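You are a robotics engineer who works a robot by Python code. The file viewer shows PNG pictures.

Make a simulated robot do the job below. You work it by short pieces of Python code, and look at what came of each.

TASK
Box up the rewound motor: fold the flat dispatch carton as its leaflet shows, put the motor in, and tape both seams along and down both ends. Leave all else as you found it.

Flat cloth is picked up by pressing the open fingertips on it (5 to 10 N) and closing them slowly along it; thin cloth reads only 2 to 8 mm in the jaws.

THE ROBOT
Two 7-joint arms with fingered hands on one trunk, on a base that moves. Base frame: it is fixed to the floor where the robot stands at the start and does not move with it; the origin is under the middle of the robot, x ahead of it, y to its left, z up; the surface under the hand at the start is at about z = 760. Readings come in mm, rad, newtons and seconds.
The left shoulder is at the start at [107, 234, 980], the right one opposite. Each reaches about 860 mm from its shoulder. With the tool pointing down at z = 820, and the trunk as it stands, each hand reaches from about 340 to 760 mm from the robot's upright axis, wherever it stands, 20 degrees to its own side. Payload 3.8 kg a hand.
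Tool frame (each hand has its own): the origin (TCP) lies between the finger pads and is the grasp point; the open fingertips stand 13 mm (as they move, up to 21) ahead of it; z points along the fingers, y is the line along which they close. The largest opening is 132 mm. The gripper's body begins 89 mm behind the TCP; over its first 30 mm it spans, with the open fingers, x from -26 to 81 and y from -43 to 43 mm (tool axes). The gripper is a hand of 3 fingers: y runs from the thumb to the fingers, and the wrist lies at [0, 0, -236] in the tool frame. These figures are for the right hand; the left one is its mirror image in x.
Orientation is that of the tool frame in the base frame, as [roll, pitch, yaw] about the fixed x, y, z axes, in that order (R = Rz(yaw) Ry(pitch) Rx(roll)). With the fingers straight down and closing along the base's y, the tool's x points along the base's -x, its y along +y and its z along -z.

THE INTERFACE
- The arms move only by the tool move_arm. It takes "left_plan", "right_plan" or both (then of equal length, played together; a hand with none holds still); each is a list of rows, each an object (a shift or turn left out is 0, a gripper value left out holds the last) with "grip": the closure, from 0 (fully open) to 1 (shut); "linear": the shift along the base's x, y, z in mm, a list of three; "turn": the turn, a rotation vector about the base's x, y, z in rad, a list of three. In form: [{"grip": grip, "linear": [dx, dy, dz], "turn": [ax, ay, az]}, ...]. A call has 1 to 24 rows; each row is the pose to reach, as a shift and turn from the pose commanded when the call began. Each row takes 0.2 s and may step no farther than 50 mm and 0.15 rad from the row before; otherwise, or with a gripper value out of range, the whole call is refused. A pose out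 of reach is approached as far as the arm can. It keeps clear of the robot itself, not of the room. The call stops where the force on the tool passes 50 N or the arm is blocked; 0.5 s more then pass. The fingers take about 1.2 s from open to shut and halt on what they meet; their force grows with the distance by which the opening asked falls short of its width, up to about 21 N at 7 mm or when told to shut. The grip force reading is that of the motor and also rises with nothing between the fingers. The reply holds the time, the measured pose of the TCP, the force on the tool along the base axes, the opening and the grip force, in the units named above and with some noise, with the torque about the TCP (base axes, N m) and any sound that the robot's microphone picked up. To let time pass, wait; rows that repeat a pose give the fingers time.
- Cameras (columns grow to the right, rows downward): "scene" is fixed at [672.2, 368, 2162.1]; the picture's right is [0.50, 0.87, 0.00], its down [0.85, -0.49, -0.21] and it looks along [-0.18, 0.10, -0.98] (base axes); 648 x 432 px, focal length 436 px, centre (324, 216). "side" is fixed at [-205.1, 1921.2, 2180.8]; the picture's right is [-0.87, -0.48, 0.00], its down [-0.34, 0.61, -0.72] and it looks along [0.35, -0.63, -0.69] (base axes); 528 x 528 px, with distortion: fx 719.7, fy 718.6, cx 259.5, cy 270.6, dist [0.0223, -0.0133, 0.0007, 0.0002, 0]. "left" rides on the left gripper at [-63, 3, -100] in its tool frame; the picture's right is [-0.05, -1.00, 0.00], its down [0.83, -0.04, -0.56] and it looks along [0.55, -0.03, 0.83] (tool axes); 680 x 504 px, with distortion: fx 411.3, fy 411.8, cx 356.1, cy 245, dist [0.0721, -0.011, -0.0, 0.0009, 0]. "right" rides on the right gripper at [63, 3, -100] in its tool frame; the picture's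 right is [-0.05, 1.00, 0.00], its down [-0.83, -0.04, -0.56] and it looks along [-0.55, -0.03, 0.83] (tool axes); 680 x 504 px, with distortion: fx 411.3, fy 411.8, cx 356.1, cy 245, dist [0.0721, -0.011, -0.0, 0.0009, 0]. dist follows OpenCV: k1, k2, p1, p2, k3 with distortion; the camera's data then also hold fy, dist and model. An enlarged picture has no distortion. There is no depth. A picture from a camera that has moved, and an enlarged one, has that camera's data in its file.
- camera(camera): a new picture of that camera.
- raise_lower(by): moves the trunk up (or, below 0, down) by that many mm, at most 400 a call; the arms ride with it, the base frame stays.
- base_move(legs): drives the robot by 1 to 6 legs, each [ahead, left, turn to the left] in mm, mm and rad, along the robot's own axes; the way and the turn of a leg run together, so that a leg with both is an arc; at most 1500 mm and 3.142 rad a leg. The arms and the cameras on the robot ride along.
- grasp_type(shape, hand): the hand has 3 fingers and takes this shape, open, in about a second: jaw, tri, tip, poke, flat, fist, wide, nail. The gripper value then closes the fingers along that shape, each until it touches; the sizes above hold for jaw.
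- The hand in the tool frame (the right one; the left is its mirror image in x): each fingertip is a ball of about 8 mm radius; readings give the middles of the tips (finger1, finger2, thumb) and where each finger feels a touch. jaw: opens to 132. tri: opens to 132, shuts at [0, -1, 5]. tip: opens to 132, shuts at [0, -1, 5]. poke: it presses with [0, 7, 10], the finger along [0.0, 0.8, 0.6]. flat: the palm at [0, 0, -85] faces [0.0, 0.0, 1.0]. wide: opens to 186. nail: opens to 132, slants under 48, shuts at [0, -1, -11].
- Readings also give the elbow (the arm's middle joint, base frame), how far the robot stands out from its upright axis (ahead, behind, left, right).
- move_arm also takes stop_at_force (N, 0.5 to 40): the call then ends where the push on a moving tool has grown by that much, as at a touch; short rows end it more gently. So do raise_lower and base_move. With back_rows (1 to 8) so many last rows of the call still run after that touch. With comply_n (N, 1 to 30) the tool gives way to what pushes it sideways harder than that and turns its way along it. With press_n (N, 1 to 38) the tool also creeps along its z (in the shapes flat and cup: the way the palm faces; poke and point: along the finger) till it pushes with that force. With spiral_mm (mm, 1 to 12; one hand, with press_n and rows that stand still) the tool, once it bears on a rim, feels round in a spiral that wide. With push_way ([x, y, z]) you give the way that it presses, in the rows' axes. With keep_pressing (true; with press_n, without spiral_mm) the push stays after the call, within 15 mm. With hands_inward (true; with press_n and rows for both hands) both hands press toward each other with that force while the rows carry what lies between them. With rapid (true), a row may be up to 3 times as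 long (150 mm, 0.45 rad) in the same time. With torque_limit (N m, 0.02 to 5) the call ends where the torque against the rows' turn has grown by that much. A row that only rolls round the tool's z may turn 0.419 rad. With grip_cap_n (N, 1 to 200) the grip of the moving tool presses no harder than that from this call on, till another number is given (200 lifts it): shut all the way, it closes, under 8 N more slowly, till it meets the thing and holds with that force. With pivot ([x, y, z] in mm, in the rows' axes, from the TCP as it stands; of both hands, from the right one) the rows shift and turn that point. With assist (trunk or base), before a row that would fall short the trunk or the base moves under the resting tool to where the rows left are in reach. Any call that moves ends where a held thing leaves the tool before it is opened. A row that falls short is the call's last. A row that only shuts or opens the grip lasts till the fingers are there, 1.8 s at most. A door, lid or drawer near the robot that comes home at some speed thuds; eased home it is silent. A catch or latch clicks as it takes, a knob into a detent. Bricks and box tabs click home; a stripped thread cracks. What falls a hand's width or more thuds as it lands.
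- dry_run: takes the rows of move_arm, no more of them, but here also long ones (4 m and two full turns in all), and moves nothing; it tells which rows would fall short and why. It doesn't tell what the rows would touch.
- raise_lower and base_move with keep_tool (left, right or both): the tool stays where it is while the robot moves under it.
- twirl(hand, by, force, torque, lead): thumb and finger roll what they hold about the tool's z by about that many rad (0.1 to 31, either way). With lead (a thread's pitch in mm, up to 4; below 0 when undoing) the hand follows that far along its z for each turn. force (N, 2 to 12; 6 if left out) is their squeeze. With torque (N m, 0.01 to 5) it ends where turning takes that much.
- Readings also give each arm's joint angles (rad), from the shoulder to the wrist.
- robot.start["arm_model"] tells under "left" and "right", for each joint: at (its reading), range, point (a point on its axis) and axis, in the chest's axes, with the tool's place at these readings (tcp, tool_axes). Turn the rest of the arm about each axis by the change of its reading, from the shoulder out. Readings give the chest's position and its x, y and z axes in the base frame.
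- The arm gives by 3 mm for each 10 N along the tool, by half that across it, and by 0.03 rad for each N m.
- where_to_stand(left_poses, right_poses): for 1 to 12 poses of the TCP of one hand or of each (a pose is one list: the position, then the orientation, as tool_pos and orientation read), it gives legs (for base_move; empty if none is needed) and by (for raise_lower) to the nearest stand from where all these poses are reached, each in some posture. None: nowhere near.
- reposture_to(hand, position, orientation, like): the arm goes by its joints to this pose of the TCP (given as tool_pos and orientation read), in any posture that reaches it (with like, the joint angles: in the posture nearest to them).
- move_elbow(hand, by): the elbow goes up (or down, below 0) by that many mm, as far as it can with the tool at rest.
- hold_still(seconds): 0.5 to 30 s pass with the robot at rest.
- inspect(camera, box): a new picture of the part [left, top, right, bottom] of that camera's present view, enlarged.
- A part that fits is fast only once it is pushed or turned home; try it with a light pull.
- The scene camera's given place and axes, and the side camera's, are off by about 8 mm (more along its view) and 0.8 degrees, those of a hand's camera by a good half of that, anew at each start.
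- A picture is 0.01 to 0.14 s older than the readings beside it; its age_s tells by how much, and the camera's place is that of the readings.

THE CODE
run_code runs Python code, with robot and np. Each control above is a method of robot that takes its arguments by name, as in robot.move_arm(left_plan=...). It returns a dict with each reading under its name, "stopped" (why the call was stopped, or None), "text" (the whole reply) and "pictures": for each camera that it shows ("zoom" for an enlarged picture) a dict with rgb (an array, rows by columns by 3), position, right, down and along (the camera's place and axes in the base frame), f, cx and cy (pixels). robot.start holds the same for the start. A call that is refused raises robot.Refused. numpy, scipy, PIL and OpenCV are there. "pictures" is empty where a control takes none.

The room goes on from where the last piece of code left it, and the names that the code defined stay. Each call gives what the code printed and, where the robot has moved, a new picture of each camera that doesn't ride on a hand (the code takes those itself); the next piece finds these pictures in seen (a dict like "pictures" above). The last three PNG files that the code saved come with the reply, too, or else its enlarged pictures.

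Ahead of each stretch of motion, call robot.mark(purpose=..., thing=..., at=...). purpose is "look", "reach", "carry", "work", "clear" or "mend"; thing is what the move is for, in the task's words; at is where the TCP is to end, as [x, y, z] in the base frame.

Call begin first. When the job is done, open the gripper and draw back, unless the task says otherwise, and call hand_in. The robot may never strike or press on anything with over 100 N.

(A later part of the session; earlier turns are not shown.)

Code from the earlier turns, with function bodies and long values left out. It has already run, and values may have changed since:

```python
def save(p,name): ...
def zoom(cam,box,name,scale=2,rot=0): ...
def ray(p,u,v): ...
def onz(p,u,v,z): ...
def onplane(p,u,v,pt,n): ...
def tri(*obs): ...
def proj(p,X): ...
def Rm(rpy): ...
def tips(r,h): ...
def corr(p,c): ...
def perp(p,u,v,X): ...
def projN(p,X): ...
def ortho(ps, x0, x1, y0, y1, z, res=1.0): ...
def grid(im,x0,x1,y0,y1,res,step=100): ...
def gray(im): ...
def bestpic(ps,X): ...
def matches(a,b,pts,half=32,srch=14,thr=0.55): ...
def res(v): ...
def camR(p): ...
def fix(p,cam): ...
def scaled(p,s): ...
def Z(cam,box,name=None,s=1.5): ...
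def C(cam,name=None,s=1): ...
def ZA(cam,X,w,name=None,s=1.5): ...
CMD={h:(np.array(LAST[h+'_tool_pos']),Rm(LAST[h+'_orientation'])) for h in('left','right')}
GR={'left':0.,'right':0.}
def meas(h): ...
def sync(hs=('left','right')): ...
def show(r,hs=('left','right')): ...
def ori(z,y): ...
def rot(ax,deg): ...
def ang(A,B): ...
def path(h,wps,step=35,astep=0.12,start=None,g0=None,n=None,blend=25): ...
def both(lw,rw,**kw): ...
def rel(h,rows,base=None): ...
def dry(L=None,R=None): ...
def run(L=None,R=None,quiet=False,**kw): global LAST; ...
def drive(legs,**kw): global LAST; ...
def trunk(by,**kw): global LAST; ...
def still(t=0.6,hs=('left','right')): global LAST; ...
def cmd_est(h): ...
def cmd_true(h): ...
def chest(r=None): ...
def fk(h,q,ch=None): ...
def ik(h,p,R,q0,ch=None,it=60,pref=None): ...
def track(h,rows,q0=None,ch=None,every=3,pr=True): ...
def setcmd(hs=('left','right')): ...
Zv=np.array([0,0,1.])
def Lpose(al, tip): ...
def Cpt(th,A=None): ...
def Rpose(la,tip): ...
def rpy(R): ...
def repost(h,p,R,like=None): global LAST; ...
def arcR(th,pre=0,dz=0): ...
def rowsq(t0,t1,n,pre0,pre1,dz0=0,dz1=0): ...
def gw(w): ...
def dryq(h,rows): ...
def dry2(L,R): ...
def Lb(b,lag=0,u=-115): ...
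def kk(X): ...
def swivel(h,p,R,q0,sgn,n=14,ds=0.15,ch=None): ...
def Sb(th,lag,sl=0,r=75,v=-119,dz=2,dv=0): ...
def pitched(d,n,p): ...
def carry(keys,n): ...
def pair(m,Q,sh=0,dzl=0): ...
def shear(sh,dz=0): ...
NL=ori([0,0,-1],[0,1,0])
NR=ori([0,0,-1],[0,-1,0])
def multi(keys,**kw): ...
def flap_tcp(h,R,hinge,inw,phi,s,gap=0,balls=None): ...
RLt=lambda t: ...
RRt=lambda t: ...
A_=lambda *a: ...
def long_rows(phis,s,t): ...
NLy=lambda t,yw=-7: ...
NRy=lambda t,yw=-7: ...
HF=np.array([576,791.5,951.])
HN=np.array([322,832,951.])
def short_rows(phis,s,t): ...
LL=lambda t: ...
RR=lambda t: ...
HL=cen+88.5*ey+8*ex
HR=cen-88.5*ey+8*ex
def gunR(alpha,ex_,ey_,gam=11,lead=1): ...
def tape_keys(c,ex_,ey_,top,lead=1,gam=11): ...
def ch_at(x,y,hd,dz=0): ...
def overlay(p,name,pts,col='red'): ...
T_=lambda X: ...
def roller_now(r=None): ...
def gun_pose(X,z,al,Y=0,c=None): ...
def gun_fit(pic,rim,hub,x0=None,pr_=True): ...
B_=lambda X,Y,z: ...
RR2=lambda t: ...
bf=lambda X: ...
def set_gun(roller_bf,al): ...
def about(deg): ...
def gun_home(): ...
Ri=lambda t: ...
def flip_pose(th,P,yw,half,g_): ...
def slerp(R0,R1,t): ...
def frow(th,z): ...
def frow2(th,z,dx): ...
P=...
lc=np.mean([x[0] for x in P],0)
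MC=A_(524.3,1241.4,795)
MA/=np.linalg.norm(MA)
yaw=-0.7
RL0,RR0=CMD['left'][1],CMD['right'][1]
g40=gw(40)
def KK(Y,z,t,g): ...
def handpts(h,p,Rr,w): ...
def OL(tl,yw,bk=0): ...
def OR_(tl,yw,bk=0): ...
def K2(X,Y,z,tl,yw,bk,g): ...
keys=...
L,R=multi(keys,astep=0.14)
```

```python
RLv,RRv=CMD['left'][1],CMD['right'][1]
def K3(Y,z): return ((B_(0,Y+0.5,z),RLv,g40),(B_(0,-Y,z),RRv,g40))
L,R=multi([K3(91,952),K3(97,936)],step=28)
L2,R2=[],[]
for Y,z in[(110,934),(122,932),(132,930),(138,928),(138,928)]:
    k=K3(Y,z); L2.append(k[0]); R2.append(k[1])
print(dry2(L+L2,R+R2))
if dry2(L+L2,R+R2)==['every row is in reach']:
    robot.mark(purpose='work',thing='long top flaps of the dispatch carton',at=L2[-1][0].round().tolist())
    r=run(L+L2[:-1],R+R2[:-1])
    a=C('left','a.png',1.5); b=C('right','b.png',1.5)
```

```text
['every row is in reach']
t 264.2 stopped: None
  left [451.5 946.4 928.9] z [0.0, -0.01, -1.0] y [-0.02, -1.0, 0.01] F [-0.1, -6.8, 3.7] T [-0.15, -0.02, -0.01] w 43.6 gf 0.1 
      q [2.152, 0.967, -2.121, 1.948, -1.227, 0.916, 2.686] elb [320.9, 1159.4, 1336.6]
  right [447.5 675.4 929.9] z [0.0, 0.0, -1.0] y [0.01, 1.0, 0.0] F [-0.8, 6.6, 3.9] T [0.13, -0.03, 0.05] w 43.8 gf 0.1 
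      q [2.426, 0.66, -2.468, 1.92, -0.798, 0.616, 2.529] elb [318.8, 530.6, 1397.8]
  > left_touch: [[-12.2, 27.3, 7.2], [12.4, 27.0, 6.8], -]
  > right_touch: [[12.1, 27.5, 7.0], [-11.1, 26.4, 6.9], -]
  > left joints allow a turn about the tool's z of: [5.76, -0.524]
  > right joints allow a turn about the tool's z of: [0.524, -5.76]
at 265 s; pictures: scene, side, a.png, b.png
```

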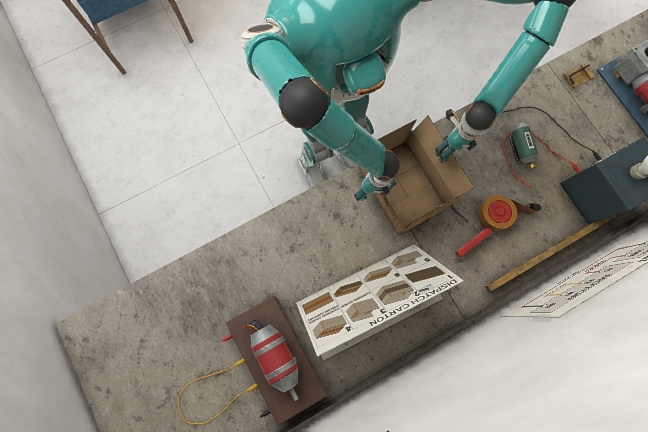

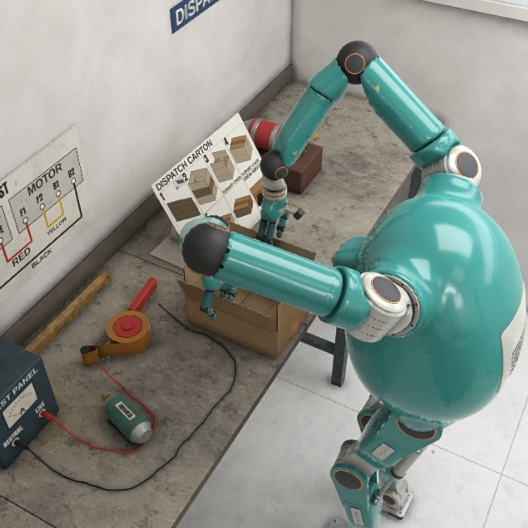

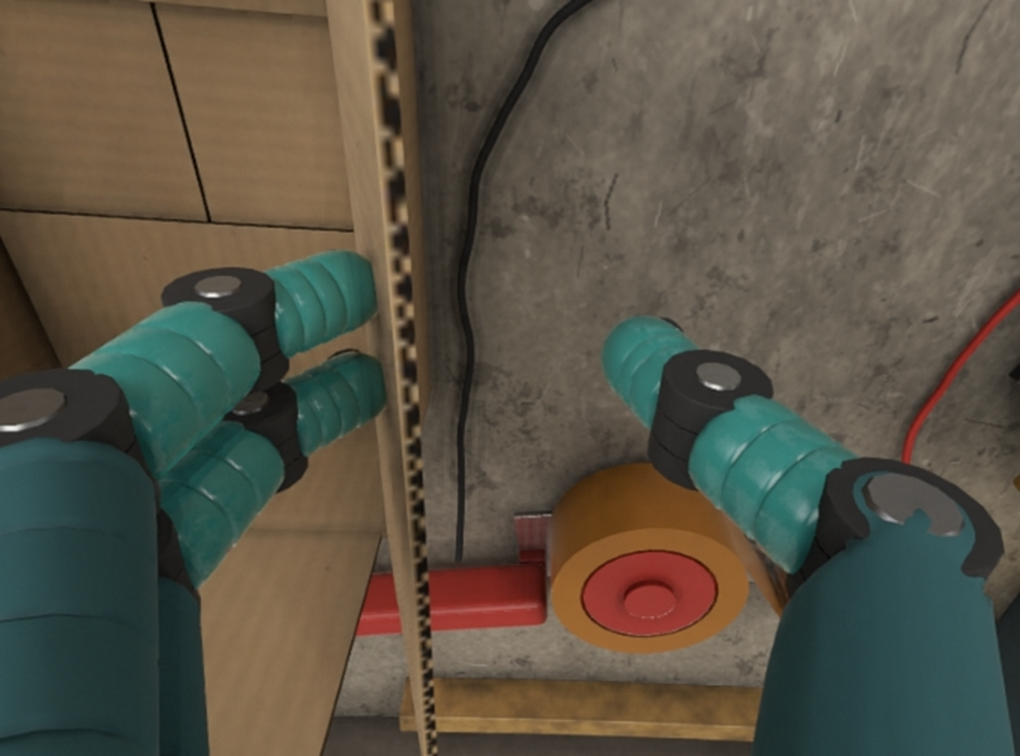

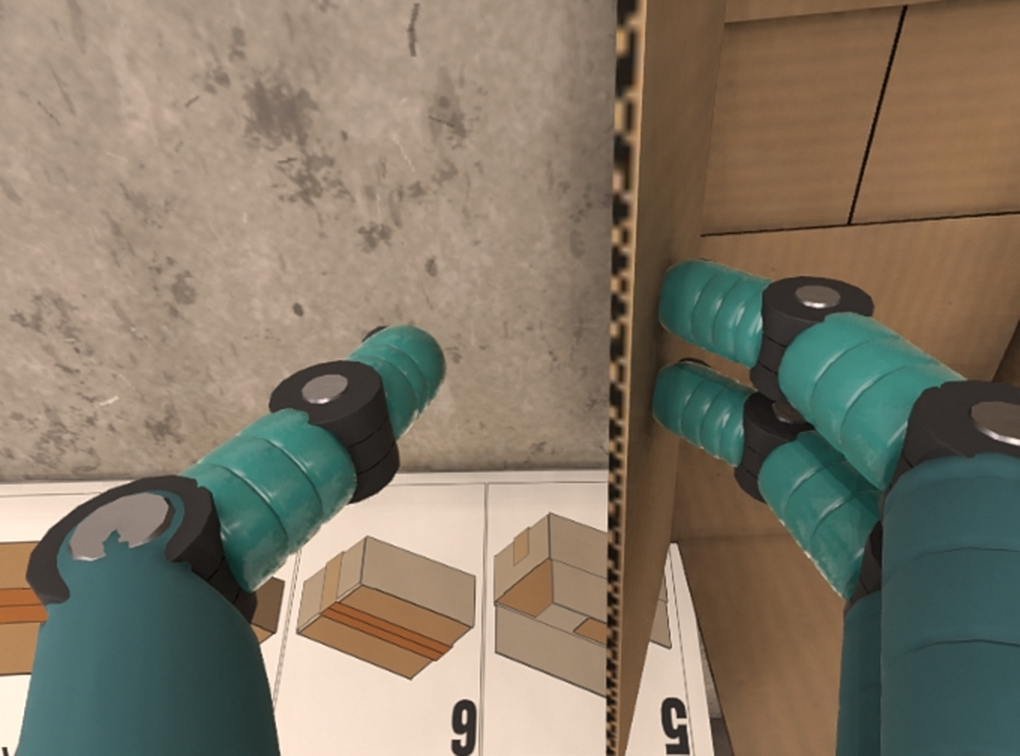

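```python
ym=np.degrees(np.arctan2(MA[1],MA[0]))
MP=A_(-MA[1],MA[0],0)
RM=rot(MP,8)@OL(0,-180+ym)    # wrist leans toward the pinion
print(RM.round(2))
PG=MC+MA*3+A_(0,0,-2)
keys=[((B_(0,124,942),RLv,g40),(B_(0,-124,942),RRv,g40)),((B_(0,122,980),RLv,g40),(B_(0,-122,980),RRv,g40))]
L,R=multi(keys,step=28)
La=path('left',[(B_(8,170,990),slerp(RLv,RM,0.15),gw(55)),(PG+A_(-8,-50,150),slerp(RLv,RM,0.9),gw(92)),(PG-RM[:,2]*85,RM,gw(95))],start=L[-1][:2],g0=g40,step=36)
n=len(La)
Ra=path('right',[(B_(-90,-150,995),OR_(0,-275),gw(25))],start=R[-1][:2],g0=g40,n=n)
print(n,dry2(L+La,R+Ra)); track('left',L+La+[(PG,RM,0)]*2); track('right',R+Ra)
if dry2(L+La,R+Ra)==['every row is in reach']:
    robot.mark(purpose='reach',thing='rewound motor',at=PG.round().tolist())
    r=run(L+La,R+Ra)
    a=C('left','a.png',1.5); pb=ZA('scene',B_(0,0,900),200,'pb.png')
```

```text
[[ 0.9 -0.3 -0.1]
 [-0.3 -0.9  0. ]
 [-0.1  0.  -1. ]]
10 ['every row is in reach']
l 0 [451. 935. 941.] [2.15, 0.96, -2.06, 1.94, -1.22, 0.98, 2.71] err 0 0.0 elb [ 324. 1154. 1336.] wr [ 451.  934. 1178.]
l 3 [457. 966. 987.] [2.13, 1.1, -1.93, 1.92, -1.18, 1.16, 2.58] err 0 0.0 elb [ 301. 1193. 1336.] wr [ 461.  966. 1223.]
l 6 [ 484. 1067.  970.] [1.96, 1.26, -1.86, 1.77, -1.22, 1.28, 2.2] err 0 0.0 elb [ 278. 1243. 1299.] wr [ 499. 1064. 1206.]
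l 9 [ 513. 1168.  948.] [1.79, 1.31, -1.79, 1.5, -1.24, 1.37, 1.78] err 0 0.0 elb [ 271. 1263. 1267.] wr [ 539. 1160. 1183.]
l 12 [ 538. 1237.  877.] [1.58, 1.21, -1.74, 1.17, -1.25, 1.32, 1.48] err 0 0.0 elb [ 291. 1256. 1215.] wr [ 570. 1227. 1111.]
l 14 [ 527. 1241.  793.] [1.41, 1.14, -1.71, 1.11, -1.3, 1.19, 1.47] err 0 0.0 elb [ 295. 1252. 1168.] wr [ 559. 1231. 1027.]
r 0 [448. 685. 941.] [2.42, 0.68, -2.41, 1.91, -0.83, 0.68, 2.57] err 0 0.0 elb [ 318.  528. 1397.] wr [ 448.  685. 1178.]
r 3 [439. 685. 982.] [2.38, 0.84, -2.21, 1.95, -0.98, 0.89, 2.53] err 0 0.0 elb [ 311.  480. 1393.] wr [ 439.  685. 1218.]
r 6 [412. 677. 986.] [2.24, 0.98, -1.98, 2.07, -1.18, 1.05, 2.21] err 0 0.0 elb [ 313.  432. 1362.] wr [ 412.  677. 1222.]
r 9 [385. 669. 990.] [2.12, 1.07, -1.8, 2.18, -1.27, 1.16, 1.82] err 0 0.0 elb [ 311.  401. 1337.] wr [ 385.  669. 1227.]
r 12 [358. 661. 995.] [2.04, 1.13, -1.67, 2.28, -1.31, 1.24, 1.4] err 0 0.0 elb [ 305.  381. 1322.] wr [ 358.  661. 1231.]
Traceback (most recent call last):
  File "code150", line 14, in <module>
    r=run(L+La,R+Ra)
  File "code12", line 58, in run
    r=robot.move_arm(**args,**kw); LAST=r
Refused: row 4 steps farther than a row can; nothing moved
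at 265 s; pictures: scene, side
```

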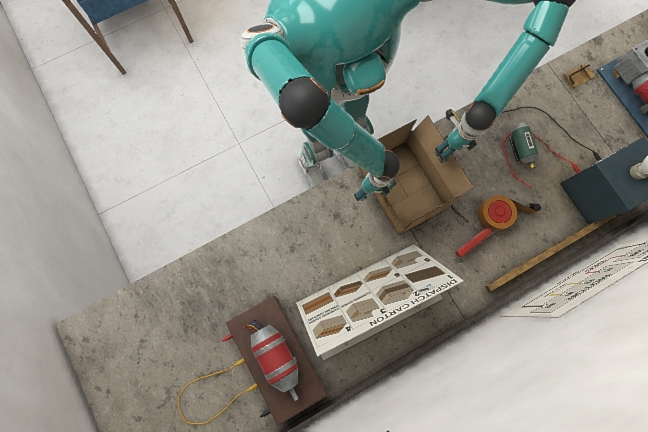

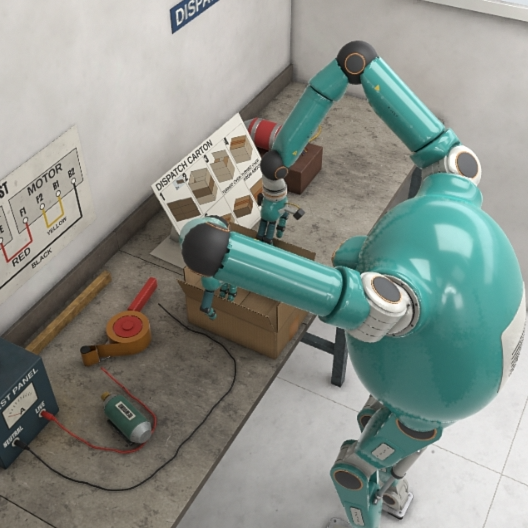

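```python
Ra=path('right',[(B_(-90,-150,995),OR_(0,-260),gw(25))],start=R[-1][:2],g0=g40,n=n)
robot.mark(purpose='reach',thing='rewound motor',at=PG.round().tolist())
r=run(L+La,R+Ra)
a=C('left','a.png',1.5); pb=ZA('scene',B_(0,0,900),200,'pb.png')
print(proj(a,lc),proj(a,P[0][0]),proj(a,P[2][0]))
```

```text
t 267.9 stopped: None
  left [ 538.  1238.8  877.9] z [-0.13, 0.04, -0.99] y [-0.3, -0.95, 0.0] F [0.0, -0.2, -1.3] T [0.01, 0.01, 0.0] w 90.7 gf 0.0 
      q [1.759, 1.169, -2.087, 1.161, -1.04, 1.192, 1.407] elb [300.7, 1240.9, 1243.5]
  right [358.4 660.8 995.2] z [0.01, -0.0, -1.0] y [-0.98, 0.17, -0.01] F [-0.2, 0.1, -0.3] T [0.02, 0.02, 0.01] w 24.1 gf 0.1 
      q [2.429, 1.03, -2.133, 2.281, -1.162, 0.923, 1.55] elb [280.7, 424.6, 1401.5]
  > left joints allow a turn about the tool's z of: [4.363, -1.745]
  > right joints allow a turn about the tool's z of: [1.745, -4.712]
  > heard: thud
[499.8 226.7] [469.2 108.5] [525.8 326.2]
at 268 s; pictures: scene, side, a.png, pb.png
```

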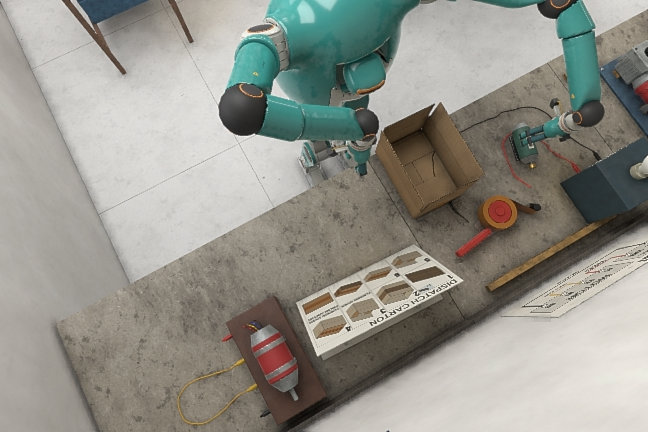

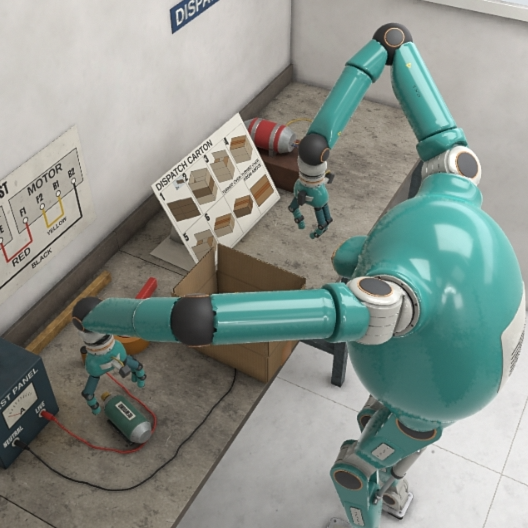

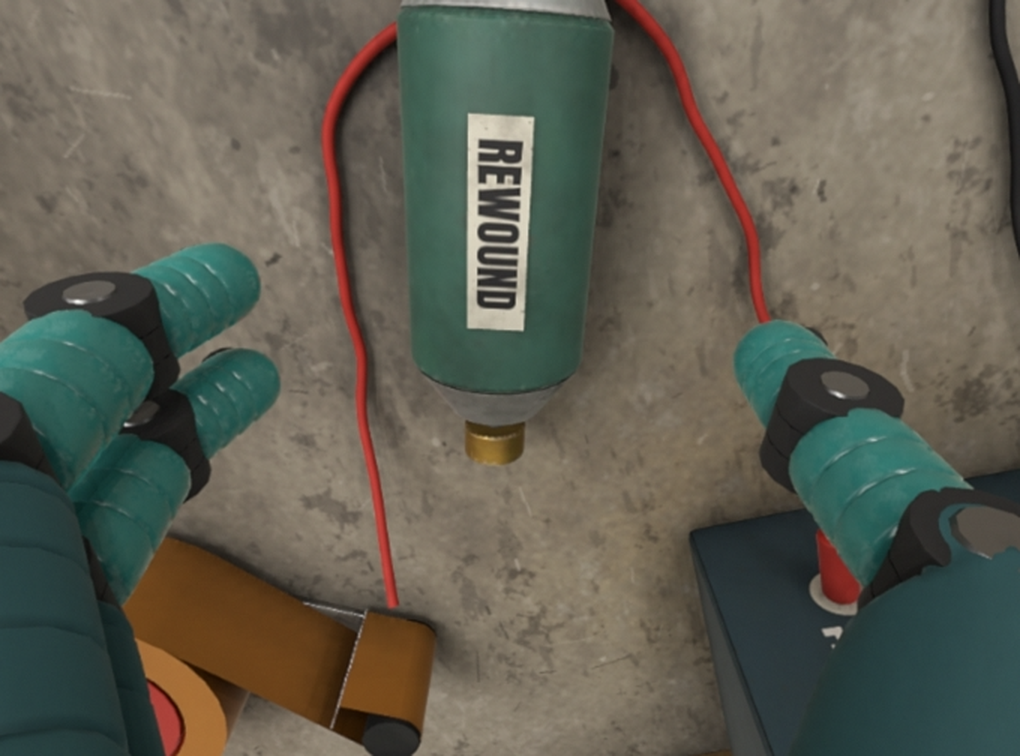

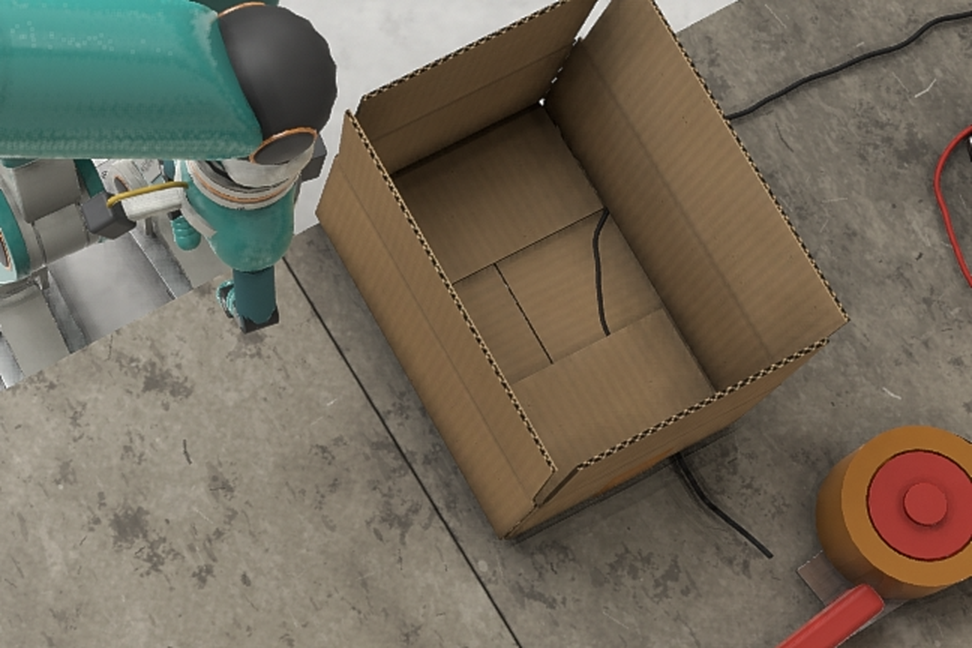

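```python
pb=ZA('scene',A_(445,865,900),170,'pb.png',2)
ps=ZA('side',A_(445,865,860),190,'ps.png',2)
b=C('right','b.png',1.5)
```

```text
at 268 s; pictures: pb.png, ps.png, b.png
```

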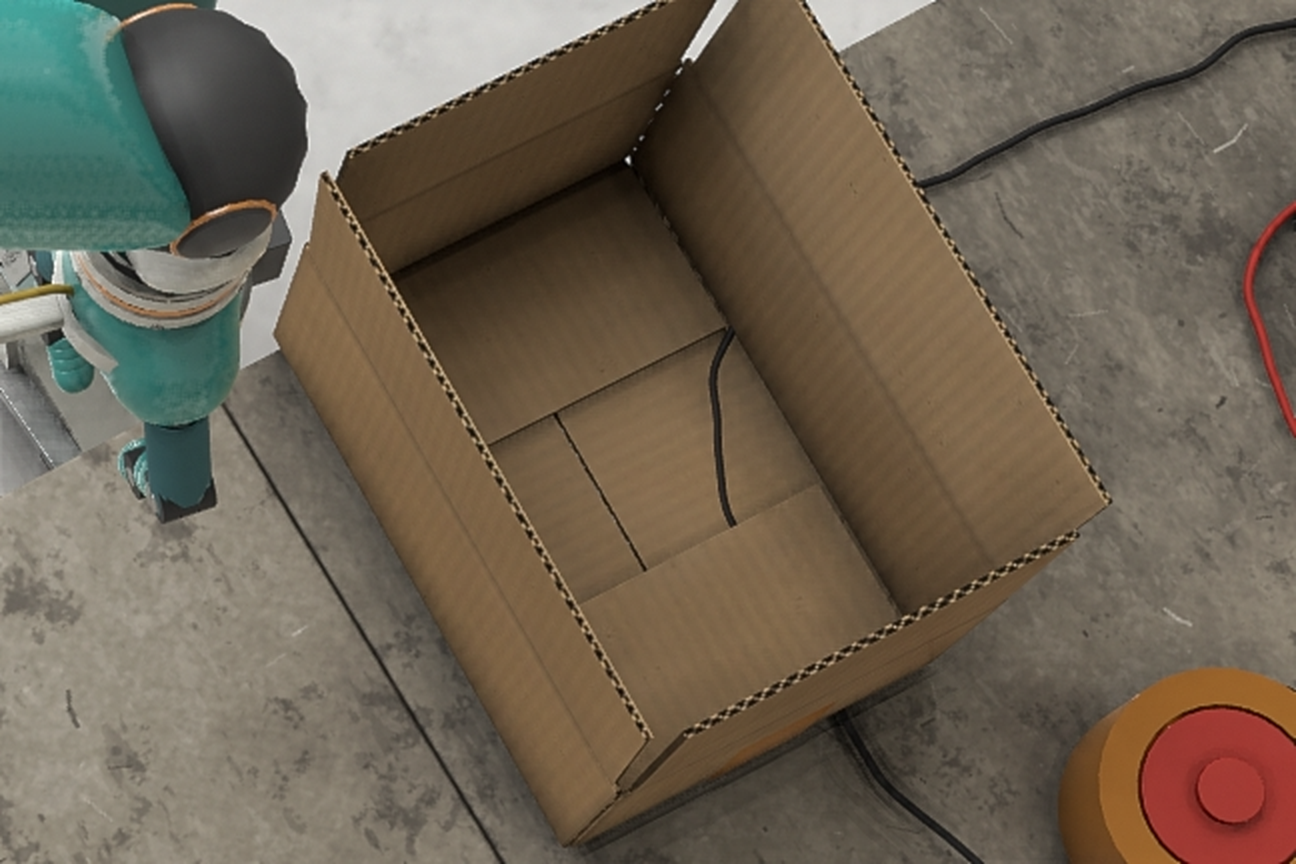

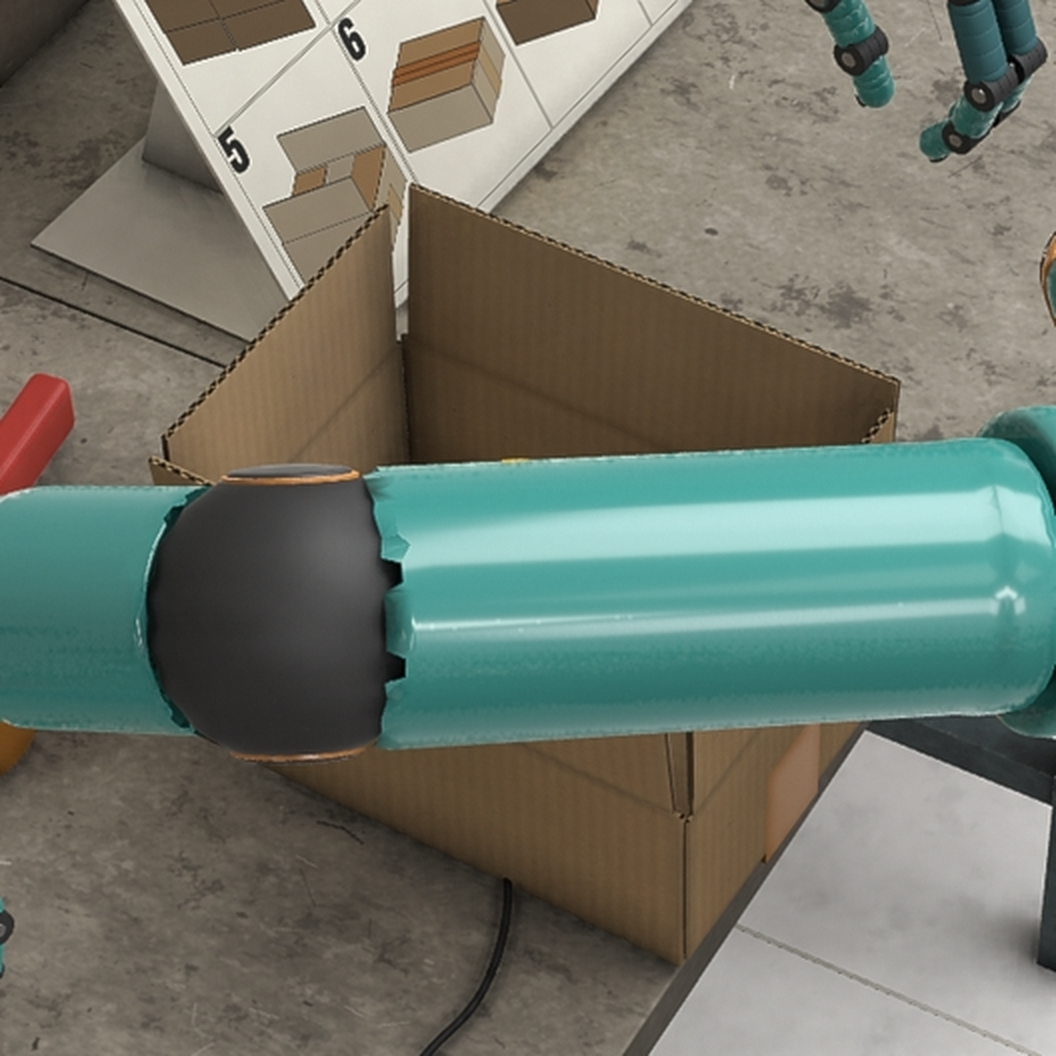

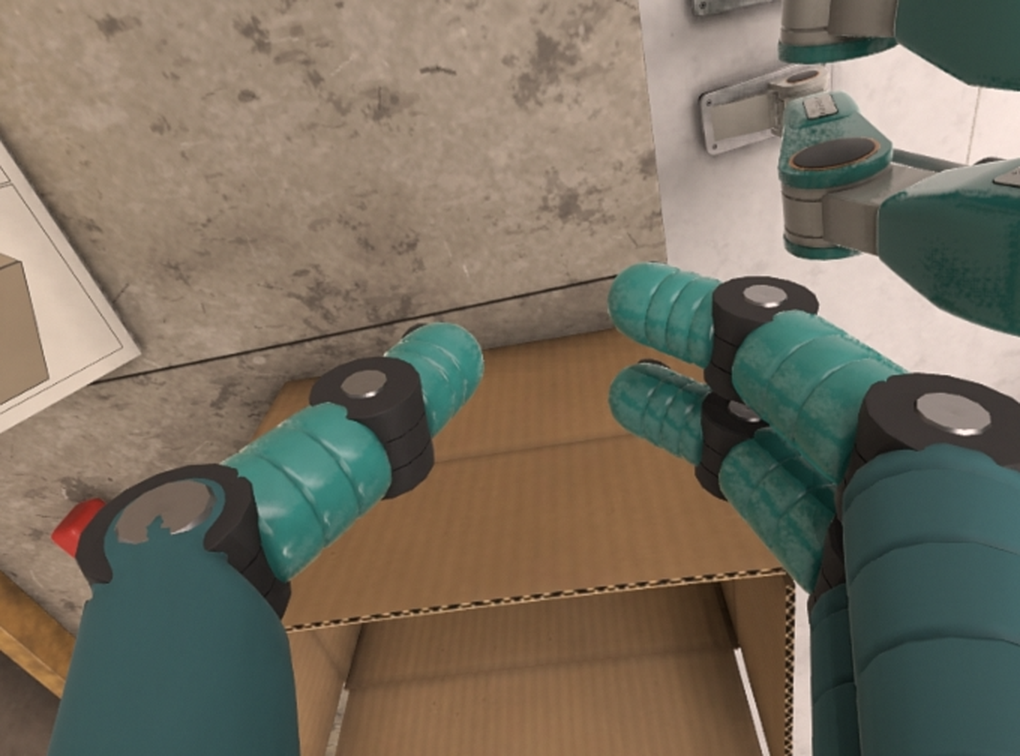

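```python
for nm,u,v in [('Rtip far',(650,738),(410,184)),('Rtip near',(325,175),(900,381)),('F tip R',(685,733),(387,206)),('F tip L',(1078,535),(165,440)),('L tip far',(1110,500),(151,460)),('hinge farR',(618,790),(403,337)),('hinge nearL',(688,62),(685,817)),('N tip R',(350,153),(890,410))]:
    x,e__=tri((pb,*u),(ps,*v)); print(nm,x.round(1),e__)
print('bot nearR',onz(pb,275,333,761).round(1),'bot farR',onz(pb,565,845,761).round(1),'bot nearL',onz(ps,685,963,761).round(1),'hinge nearR',onz(pb,308,245,863).round(1))
print('floor seam',onz(pb,557,413,764).round(1),onz(pb,646,568,764).round(1))
```

```text
Rtip far [554.7 778.7 954.9] [0.1, 0.1]
Rtip near [301.  787.1 954.6] [0.8, 0.8]
F tip R [558.9 792.7 950.6] [0.0, 0.0]
F tip L [565.2 966.2 949.7] [0.4, 0.4]
L tip far [560.3 982.6 954.5] [0.1, 0.1]
hinge farR [558.  787.5 863.1] [0.3, 0.3]
hinge nearL [302.9 979.9 862.8] [0.8, 0.8]
N tip R [297.5 801.8 951.4] [0.0, 0.0]
bot nearR [296.5 796.8 761. ] bot farR [558.5 787.5 761. ] bot nearL [302.4 978.8 761. ] hinge nearR [297.1 797.2 863. ]
floor seam [390.1 886.4 764. ] [470.  883.1 764. ]
at 268 s; pictures: none, as the robot has not moved
```

```python
cen=A_(430.4,883.7,0); yaw=-2.05; ex=rot([0,0,1],yaw)@A_(1,0,0); ey=rot([0,0,1],yaw)@A_(0,1,0)
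robot.mark(purpose='reach',thing='rewound motor',at=PG.round().tolist())
La=path('left',[(PG-RM[:,2]*30,RM,gw(84)),(PG,RM,gw(76))],step=28)
La+= [(PG,RM,1.0)]
r=run(La)
a=C('left','a.png',1.5); print(r['left_fingertips'],tips(r,'left').round(1))
```

```text
t 271.3 stopped: None
  left [ 527.6 1241.2  792. ] z [-0.13, 0.04, -0.99] y [-0.3, -0.95, 0.0] F [0.3, -1.5, -1.8] T [0.03, 0.02, 0.0] w 50.8 gf 20.8 
      q [1.588, 1.096, -2.073, 1.107, -1.049, 1.049, 1.398] elb [313.1, 1232.2, 1195.3]
  > left_touch: [[-12.0, 29.9, 3.6], [11.0, 29.3, 3.7], [0.5, -26.4, 1.4]]
  > left joints allow a turn about the tool's z of: [4.363, -1.745]
[[-12.0, 34.6, 5.3], [11.6, 34.1, 5.2], [-0.2, -31.7, 4.5]] [[ 505.2 1212.   788.4]
 [ 527.7 1205.4  785.3]
 [ 536.3 1271.7  787.5]]
at 271 s; pictures: scene, side, a.png
```

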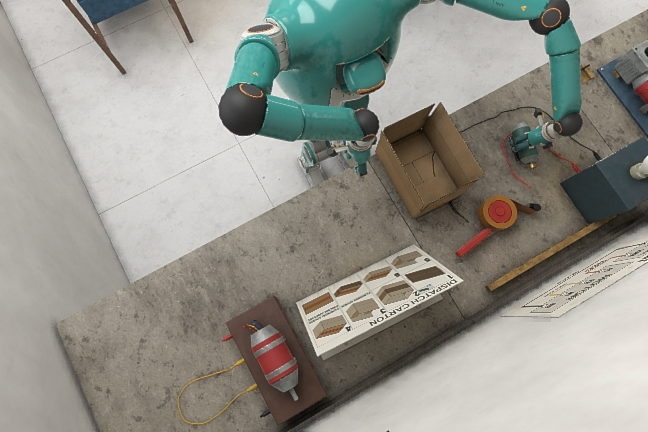

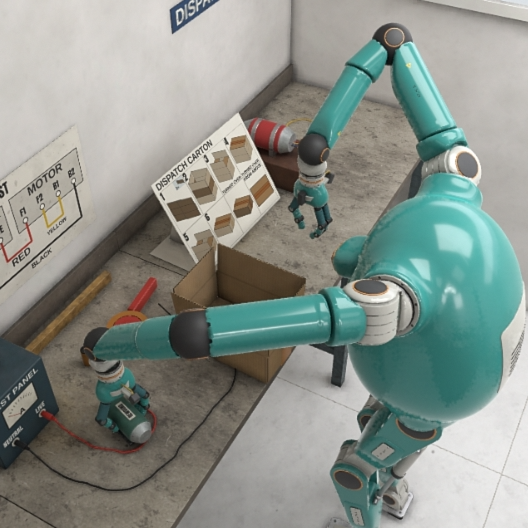

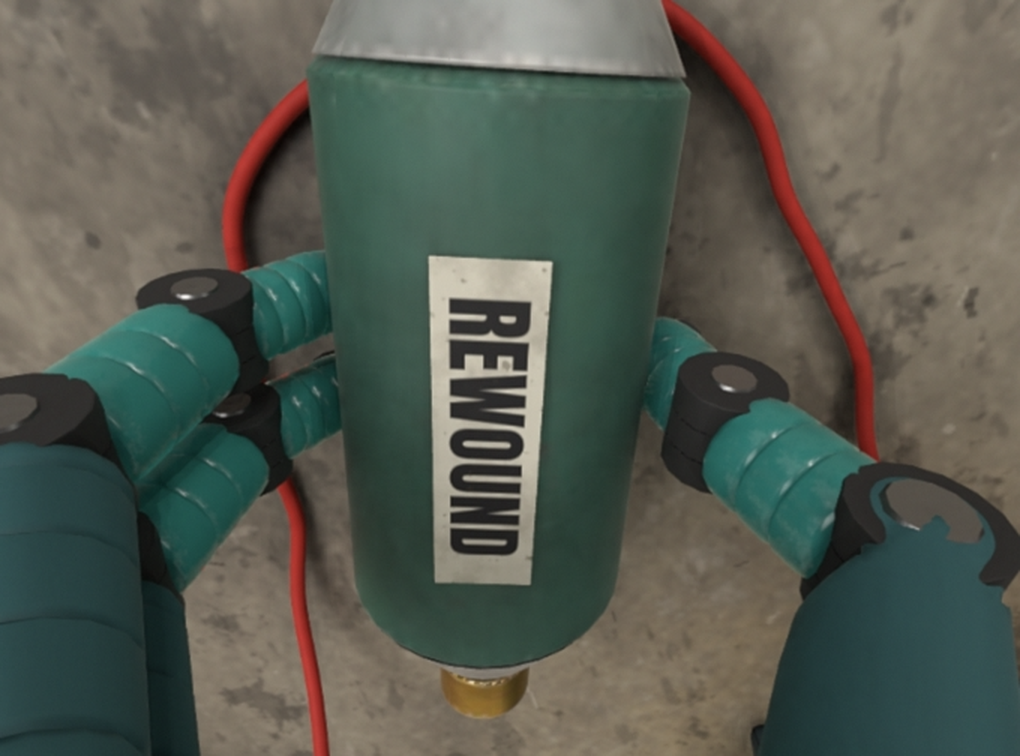

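```python
p0,R0=meas('left')
MT={'c':R0.T@(MC-p0),'a':R0.T@MA,'u':R0.T@Zv}; print(MT)
robot.mark(purpose='carry',thing='rewound motor',at=B_(0,-8,797).round().tolist())
r=run([(PG+Zv*z,RM,1.0) for z in(6,16,30)])
a=C('left','a.png',1.5); print(r['left_fingertips'])
```

```text
{'c': array([-3.6,  0.8, -2.5]), 'a': array([ 1. , -0. , -0.1]), 'u': array([-0.1,  0. , -1. ])}
t 273.1 stopped: None
  left [ 527.  1240.3  822.5] z [-0.13, 0.04, -0.99] y [-0.3, -0.95, 0.0] F [-0.2, -0.2, -11.4] T [0.01, 0.0, -0.03] w 50.8 gf 20.8 
      q [1.655, 1.143, -2.077, 1.166, -1.065, 1.091, 1.422] elb [305.8, 1241.1, 1217.8]
  > left_touch: [[-12.1, 30.1, 4.3], [11.0, 28.3, 4.2], [0.4, -25.4, 3.3]]
  > left joints allow a turn about the tool's z of: [4.363, -1.745]
[[-12.0, 34.6, 5.3], [11.6, 34.1, 5.2], [-0.2, -31.7, 4.5]]
at 273 s; pictures: scene, side, a.png
```

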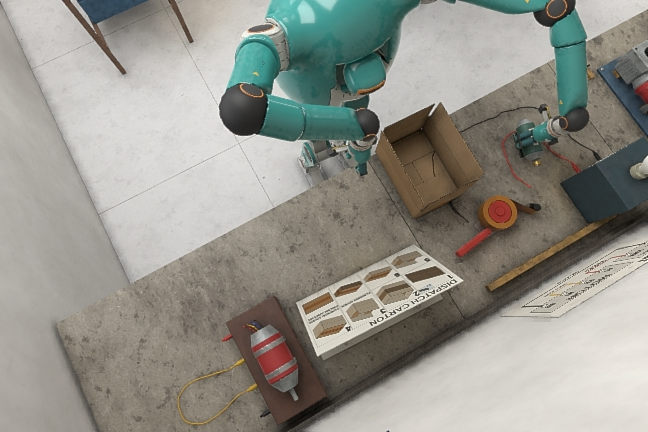

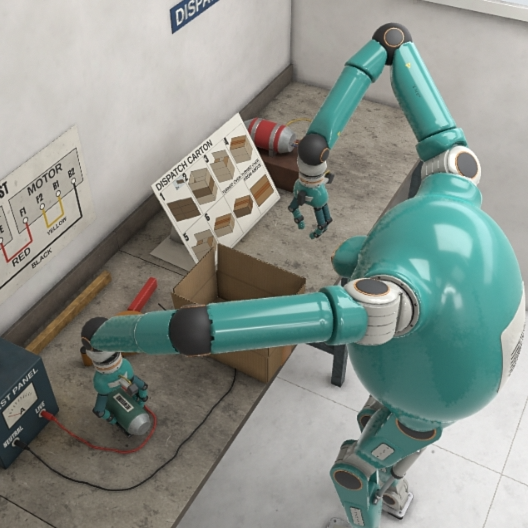

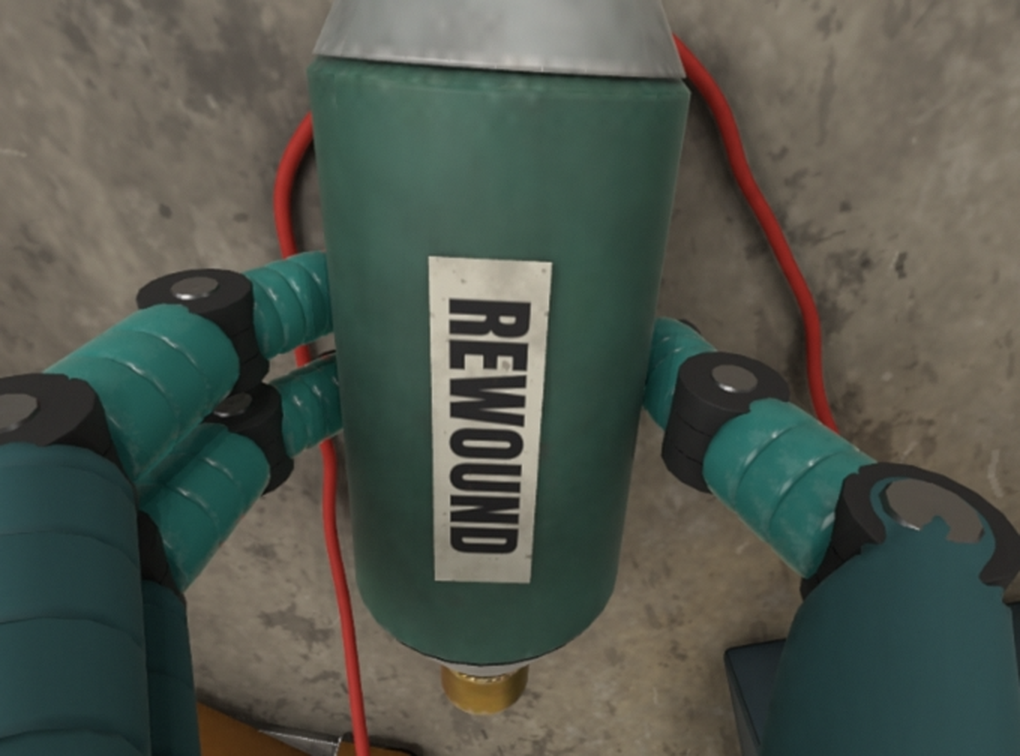

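```python
cen=A_(430.3,884.0,0); e=ex.copy()
print(HF,HN,HL,HR)
HF=B_(129.5,-8,859.5); HN=B_(-129.5,8,859.5); HL=B_(8,88.5,863); HR=B_(8,-88.5,863)
RP=rot([0,0,1],(-90+yaw)-ym)@RM
PP=B_(0,11.5,799)-RP@MT['c']; print(PP,(RP@MT['a']).round(3),(RP@MT['u']).round(3))
Lc=path('left',[(A_(518,1220,900),slerp(RM,RP,0.12),1),(A_(490,1140,1000),slerp(RM,RP,0.5),1),(A_(455,1010,1015),slerp(RM,RP,0.9),1),(A_(PP[0],PP[1]+8,1012),RP,1),(A_(PP[0],PP[1],990),RP,1)],step=28,astep=0.09)
n=len(Lc)
Rc=path('right',[(B_(-150,-150,985),OR_(0,-335),1.0)],n=n)
print(n,dry2(Lc,Rc)); track('left',Lc+[(PP,RP,1)]*2)
phis=[0,15,30,50,70,90,110,130,150,165,177]; ss=[76,76,74,70,66,62,62,62,64,66,66]; tt=[4,6,8,8,8,8,6,4,2,0,0]
Ls,Rs=short_rows(phis,ss,tt)
for l_,r_ in zip(Ls,Rs): print(bf(l_[0]),bf(r_[0]))
pre=(flap_tcp('right',NRy(4),HN,e,0,76,gap=10),NRy(4),1.0)
print(dryq('right',[Rc[-1],(pre[0]+A_(0,-60,20),pre[1],1.0),pre]+Rs))
track('right',Rc+[pre,pre]+Rs,every=3)
track('left',[Ls[0]]*3+Ls,q0=[2.0,0.9,-1.8,1.4,-1.1,1.2,-0.4],every=3)
```

```text
[576.  791.5 951. ] [322. 832. 951.] [465.4 899.3 954.5] [448.5 723.1 954.5]
[431.4 892.3 796. ] [-0. -1. -0.] [-0. -0.  1.]
20 ['every row is in reach']
l 0 [ 524. 1234.  849.] [1.68, 1.2, -2.01, 1.24, -1.14, 1.15, 1.44] err 0 0.0 elb [ 296. 1250. 1229.] wr [ 555. 1222. 1083.]
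l 3 [ 513. 1206.  917.] [1.76, 1.31, -1.86, 1.44, -1.27, 1.32, 1.41] err 0 0.0 elb [ 272. 1266. 1256.] wr [ 541. 1189. 1151.]
l 6 [ 499. 1165.  969.] [1.82, 1.35, -1.75, 1.61, -1.32, 1.43, 1.33] err 0 0.0 elb [ 261. 1270. 1275.] wr [ 522. 1141. 1203.]
l 9 [ 483. 1115. 1003.] [1.89, 1.34, -1.69, 1.76, -1.32, 1.5, 1.26] err 0 0.0 elb [ 263. 1262. 1289.] wr [ 499. 1086. 1237.]
l 12 [ 466. 1051. 1010.] [1.93, 1.26, -1.65, 1.88, -1.33, 1.49, 1.22] err 0 0.0 elb [ 282. 1242. 1297.] wr [ 474. 1019. 1244.]
l 15 [ 449.  981. 1014.] [1.98, 1.12, -1.63, 1.94, -1.31, 1.48, 1.23] err 0 0.0 elb [ 308. 1205. 1306.] wr [ 451.  949. 1248.]
l 18 [ 432.  903. 1012.] [2.03, 0.92, -1.62, 1.93, -1.28, 1.45, 1.32] err 0 0.0 elb [ 339. 1147. 1314.] wr [ 431.  871. 1246.]
l 21 [431. 892. 796.] [1.68, 0.68, -1.82, 1.8, -1.68, 1.17, 1.45] err 0 0.0 elb [ 377. 1109. 1186.] wr [ 430.  859. 1030.]
[151.1  -8.  935.5] [-151.1    8.   935.5]
[131.4  -8.  938.7] [-131.4    8.   938.7]
[111.5  -8.  934.5] [-111.5    8.   934.5]
[ 88.8  -8.  919.9] [-88.8   8.  919.9]
[ 73.3  -8.  898.2] [-73.3   8.  898.2]
[ 67.5  -8.  876.1] [-67.5   8.  876.1]
[ 64.4  -8.  857.1] [-64.4   8.  857.1]
[ 67.6  -8.  836.8] [-67.6   8.  836.8]
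[ 77.1  -8.  815.8] [-77.1   8.  815.8]
[ 89.7  -8.  801.8] [-89.7   8.  801.8]
[103.2  -8.  794.8] [-103.2    8.   794.8]
every row is in reach
r 0 [354. 665. 994.] [2.35, 1.06, -2.03, 2.29, -1.2, 0.99, 1.53] err 0 0.0 elb [ 288.  417. 1385.] wr [ 354.  665. 1231.]
r 3 [341. 677. 993.] [2.2, 1.07, -1.82, 2.32, -1.27, 1.11, 1.45] err 0 0.0 elb [ 305.  407. 1354.] wr [ 341.  677. 1229.]
r 6 [329. 689. 992.] [2.11, 1.04, -1.7, 2.35, -1.31, 1.18, 1.35] err 0 0.0 elb [ 318.  410. 1335.] wr [ 329.  689. 1228.]
r 9 [316. 700. 990.] [2.06, 1.0, -1.62, 2.37, -1.33, 1.21, 1.23] err 0 0.0 elb [ 328.  418. 1323.] wr [ 316.  700. 1226.]
r 12 [304. 712. 988.] [2.03, 0.96, -1.57, 2.38, -1.35, 1.24, 1.11] err 0 0.0 elb [ 338.  429. 1316.] wr [ 304.  712. 1225.]
r 15 [292. 724. 987.] [2.01, 0.91, -1.53, 2.4, -1.36, 1.25, 0.99] err 0 0.0 elb [ 346.  443. 1311.] wr [ 292.  724. 1223.]
r 18 [279. 736. 986.] [2.01, 0.85, -1.51, 2.41, -1.37, 1.26, 0.86] err 0 0.0 elb [ 353.  459. 1307.] wr [ 279.  736. 1222.]
r 21 [270. 898. 936.] [2.05, 0.26, -1.54, 1.98, -1.48, 1.25, 0.67] err 0 0.0 elb [ 368.  643. 1273.] wr [ 253.  900. 1171.]
r 24 [319. 896. 935.] [2.06, 0.29, -1.59, 1.9, -1.52, 1.25, 0.57] err 0 0.0 elb [ 369.  634. 1277.] wr [ 287.  900. 1169.]
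r 27 [363. 894. 876.] [1.94, 0.26, -1.69, 1.77, -1.61, 1.19, 0.47] err 0 0.0 elb [ 379.  631. 1236.] wr [ 330.  898. 1110.]
r 30 [353. 895. 816.] [1.8, 0.22, -1.73, 1.67, -1.63, 1.13, 0.39] err 0 0.0 elb [ 382.  630. 1184.] wr [ 345.  896. 1052.]
r 32 [327. 896. 795.] [1.75, 0.19, -1.74, 1.69, -1.67, 1.12, 0.43] err 0 0.0 elb [ 380.  633. 1165.] wr [ 327.  896. 1031.]
l 0 [581. 871. 936.] [1.89, 0.59, -1.76, 1.12, -1.14, 1.34, -0.88] err 0 0.0 elb [ 381. 1062. 1245.] wr [ 597.  869. 1171.]
l 3 [581. 871. 936.] [1.87, 0.59, -1.72, 1.12, -1.17, 1.36, -0.87] err 0 0.0 elb [ 382. 1064. 1240.] wr [ 597.  869. 1171.]
l 6 [519. 873. 920.] [1.85, 0.69, -1.71, 1.39, -1.18, 1.33, -0.72] err 0 0.0 elb [ 376. 1094. 1244.] wr [ 551.  869. 1154.]
l 9 [494. 874. 857.] [1.76, 0.69, -1.74, 1.52, -1.33, 1.2, -0.6] err 0 0.0 elb [ 377. 1105. 1213.] wr [ 519.  871. 1092.]
l 12 [520. 873. 802.] [1.65, 0.64, -1.74, 1.45, -1.51, 1.09, -0.57] err 0 0.0 elb [ 379. 1099. 1174.] wr [ 520.  873. 1038.]
l 13 [533. 872. 795.] [1.63, 0.61, -1.72, 1.37, -1.5, 1.1, -0.62] err 0 0.0 elb [ 380. 1093. 1164.] wr [ 533.  872. 1031.]
at 273 s; pictures: scene, side
```

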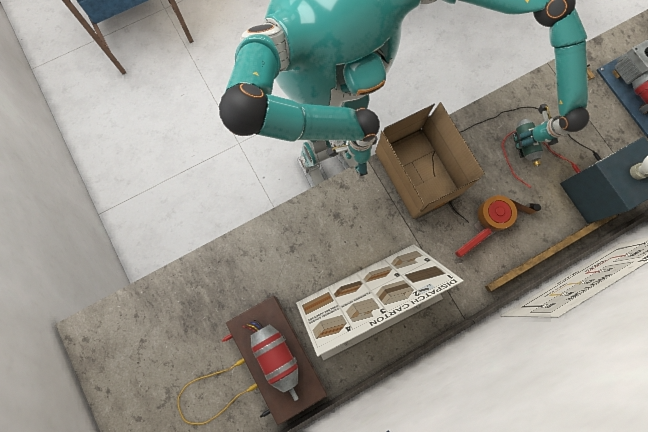

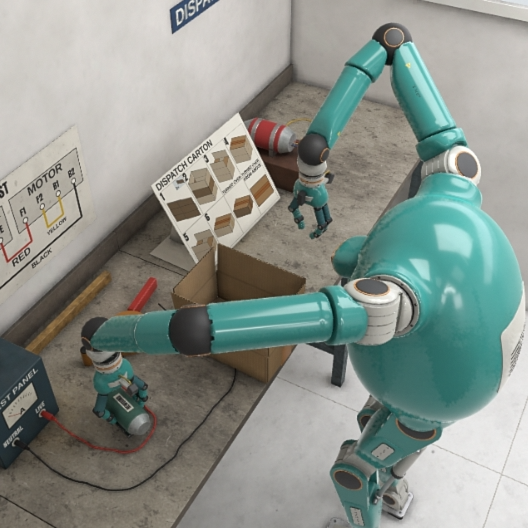

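```python
HF=B_(128.5,-8,859.5); HN=B_(-128.5,8,859.5)
r=run(Lc,Rc)
a=C('left','a.png',1.5); ps=ZA('side',A_(430,884,900),190,'ps.png',2); pb=ZA('scene',A_(430,884,900),170,'pb.png',2)
```

```text
t 277.6 stopped: None
  left [432.8 891.9 989.1] z [0.01, 0.14, -0.99] y [-1.0, 0.03, -0.0] F [0.1, 0.6, -10.6] T [-0.01, -0.02, 0.02] w 50.5 gf 21.5 
      q [2.149, 0.834, -1.857, 1.904, -1.215, 1.248, 1.292] elb [332.1, 1112.4, 1344.3]
  right [275.2 739.2 985. ] z [0.0, 0.0, -1.0] y [-0.42, -0.91, -0.0] F [-0.2, -0.1, 0.1] T [0.0, -0.01, -0.02] w 0.0 gf 20.6 
      q [2.318, 0.796, -1.836, 2.398, -1.271, 0.941, 0.73] elb [317.2, 496.4, 1389.6]
  > left_touch: [[-11.8, 30.3, 4.0], [11.4, 28.2, 3.8], [0.4, -25.7, 3.2]]
  > left joints allow a turn about the tool's z of: [4.363, -2.269]
  > right joints allow a turn about the tool's z of: [2.443, -2.618]
at 278 s; pictures: scene, side, a.png, ps.png, pb.png
```

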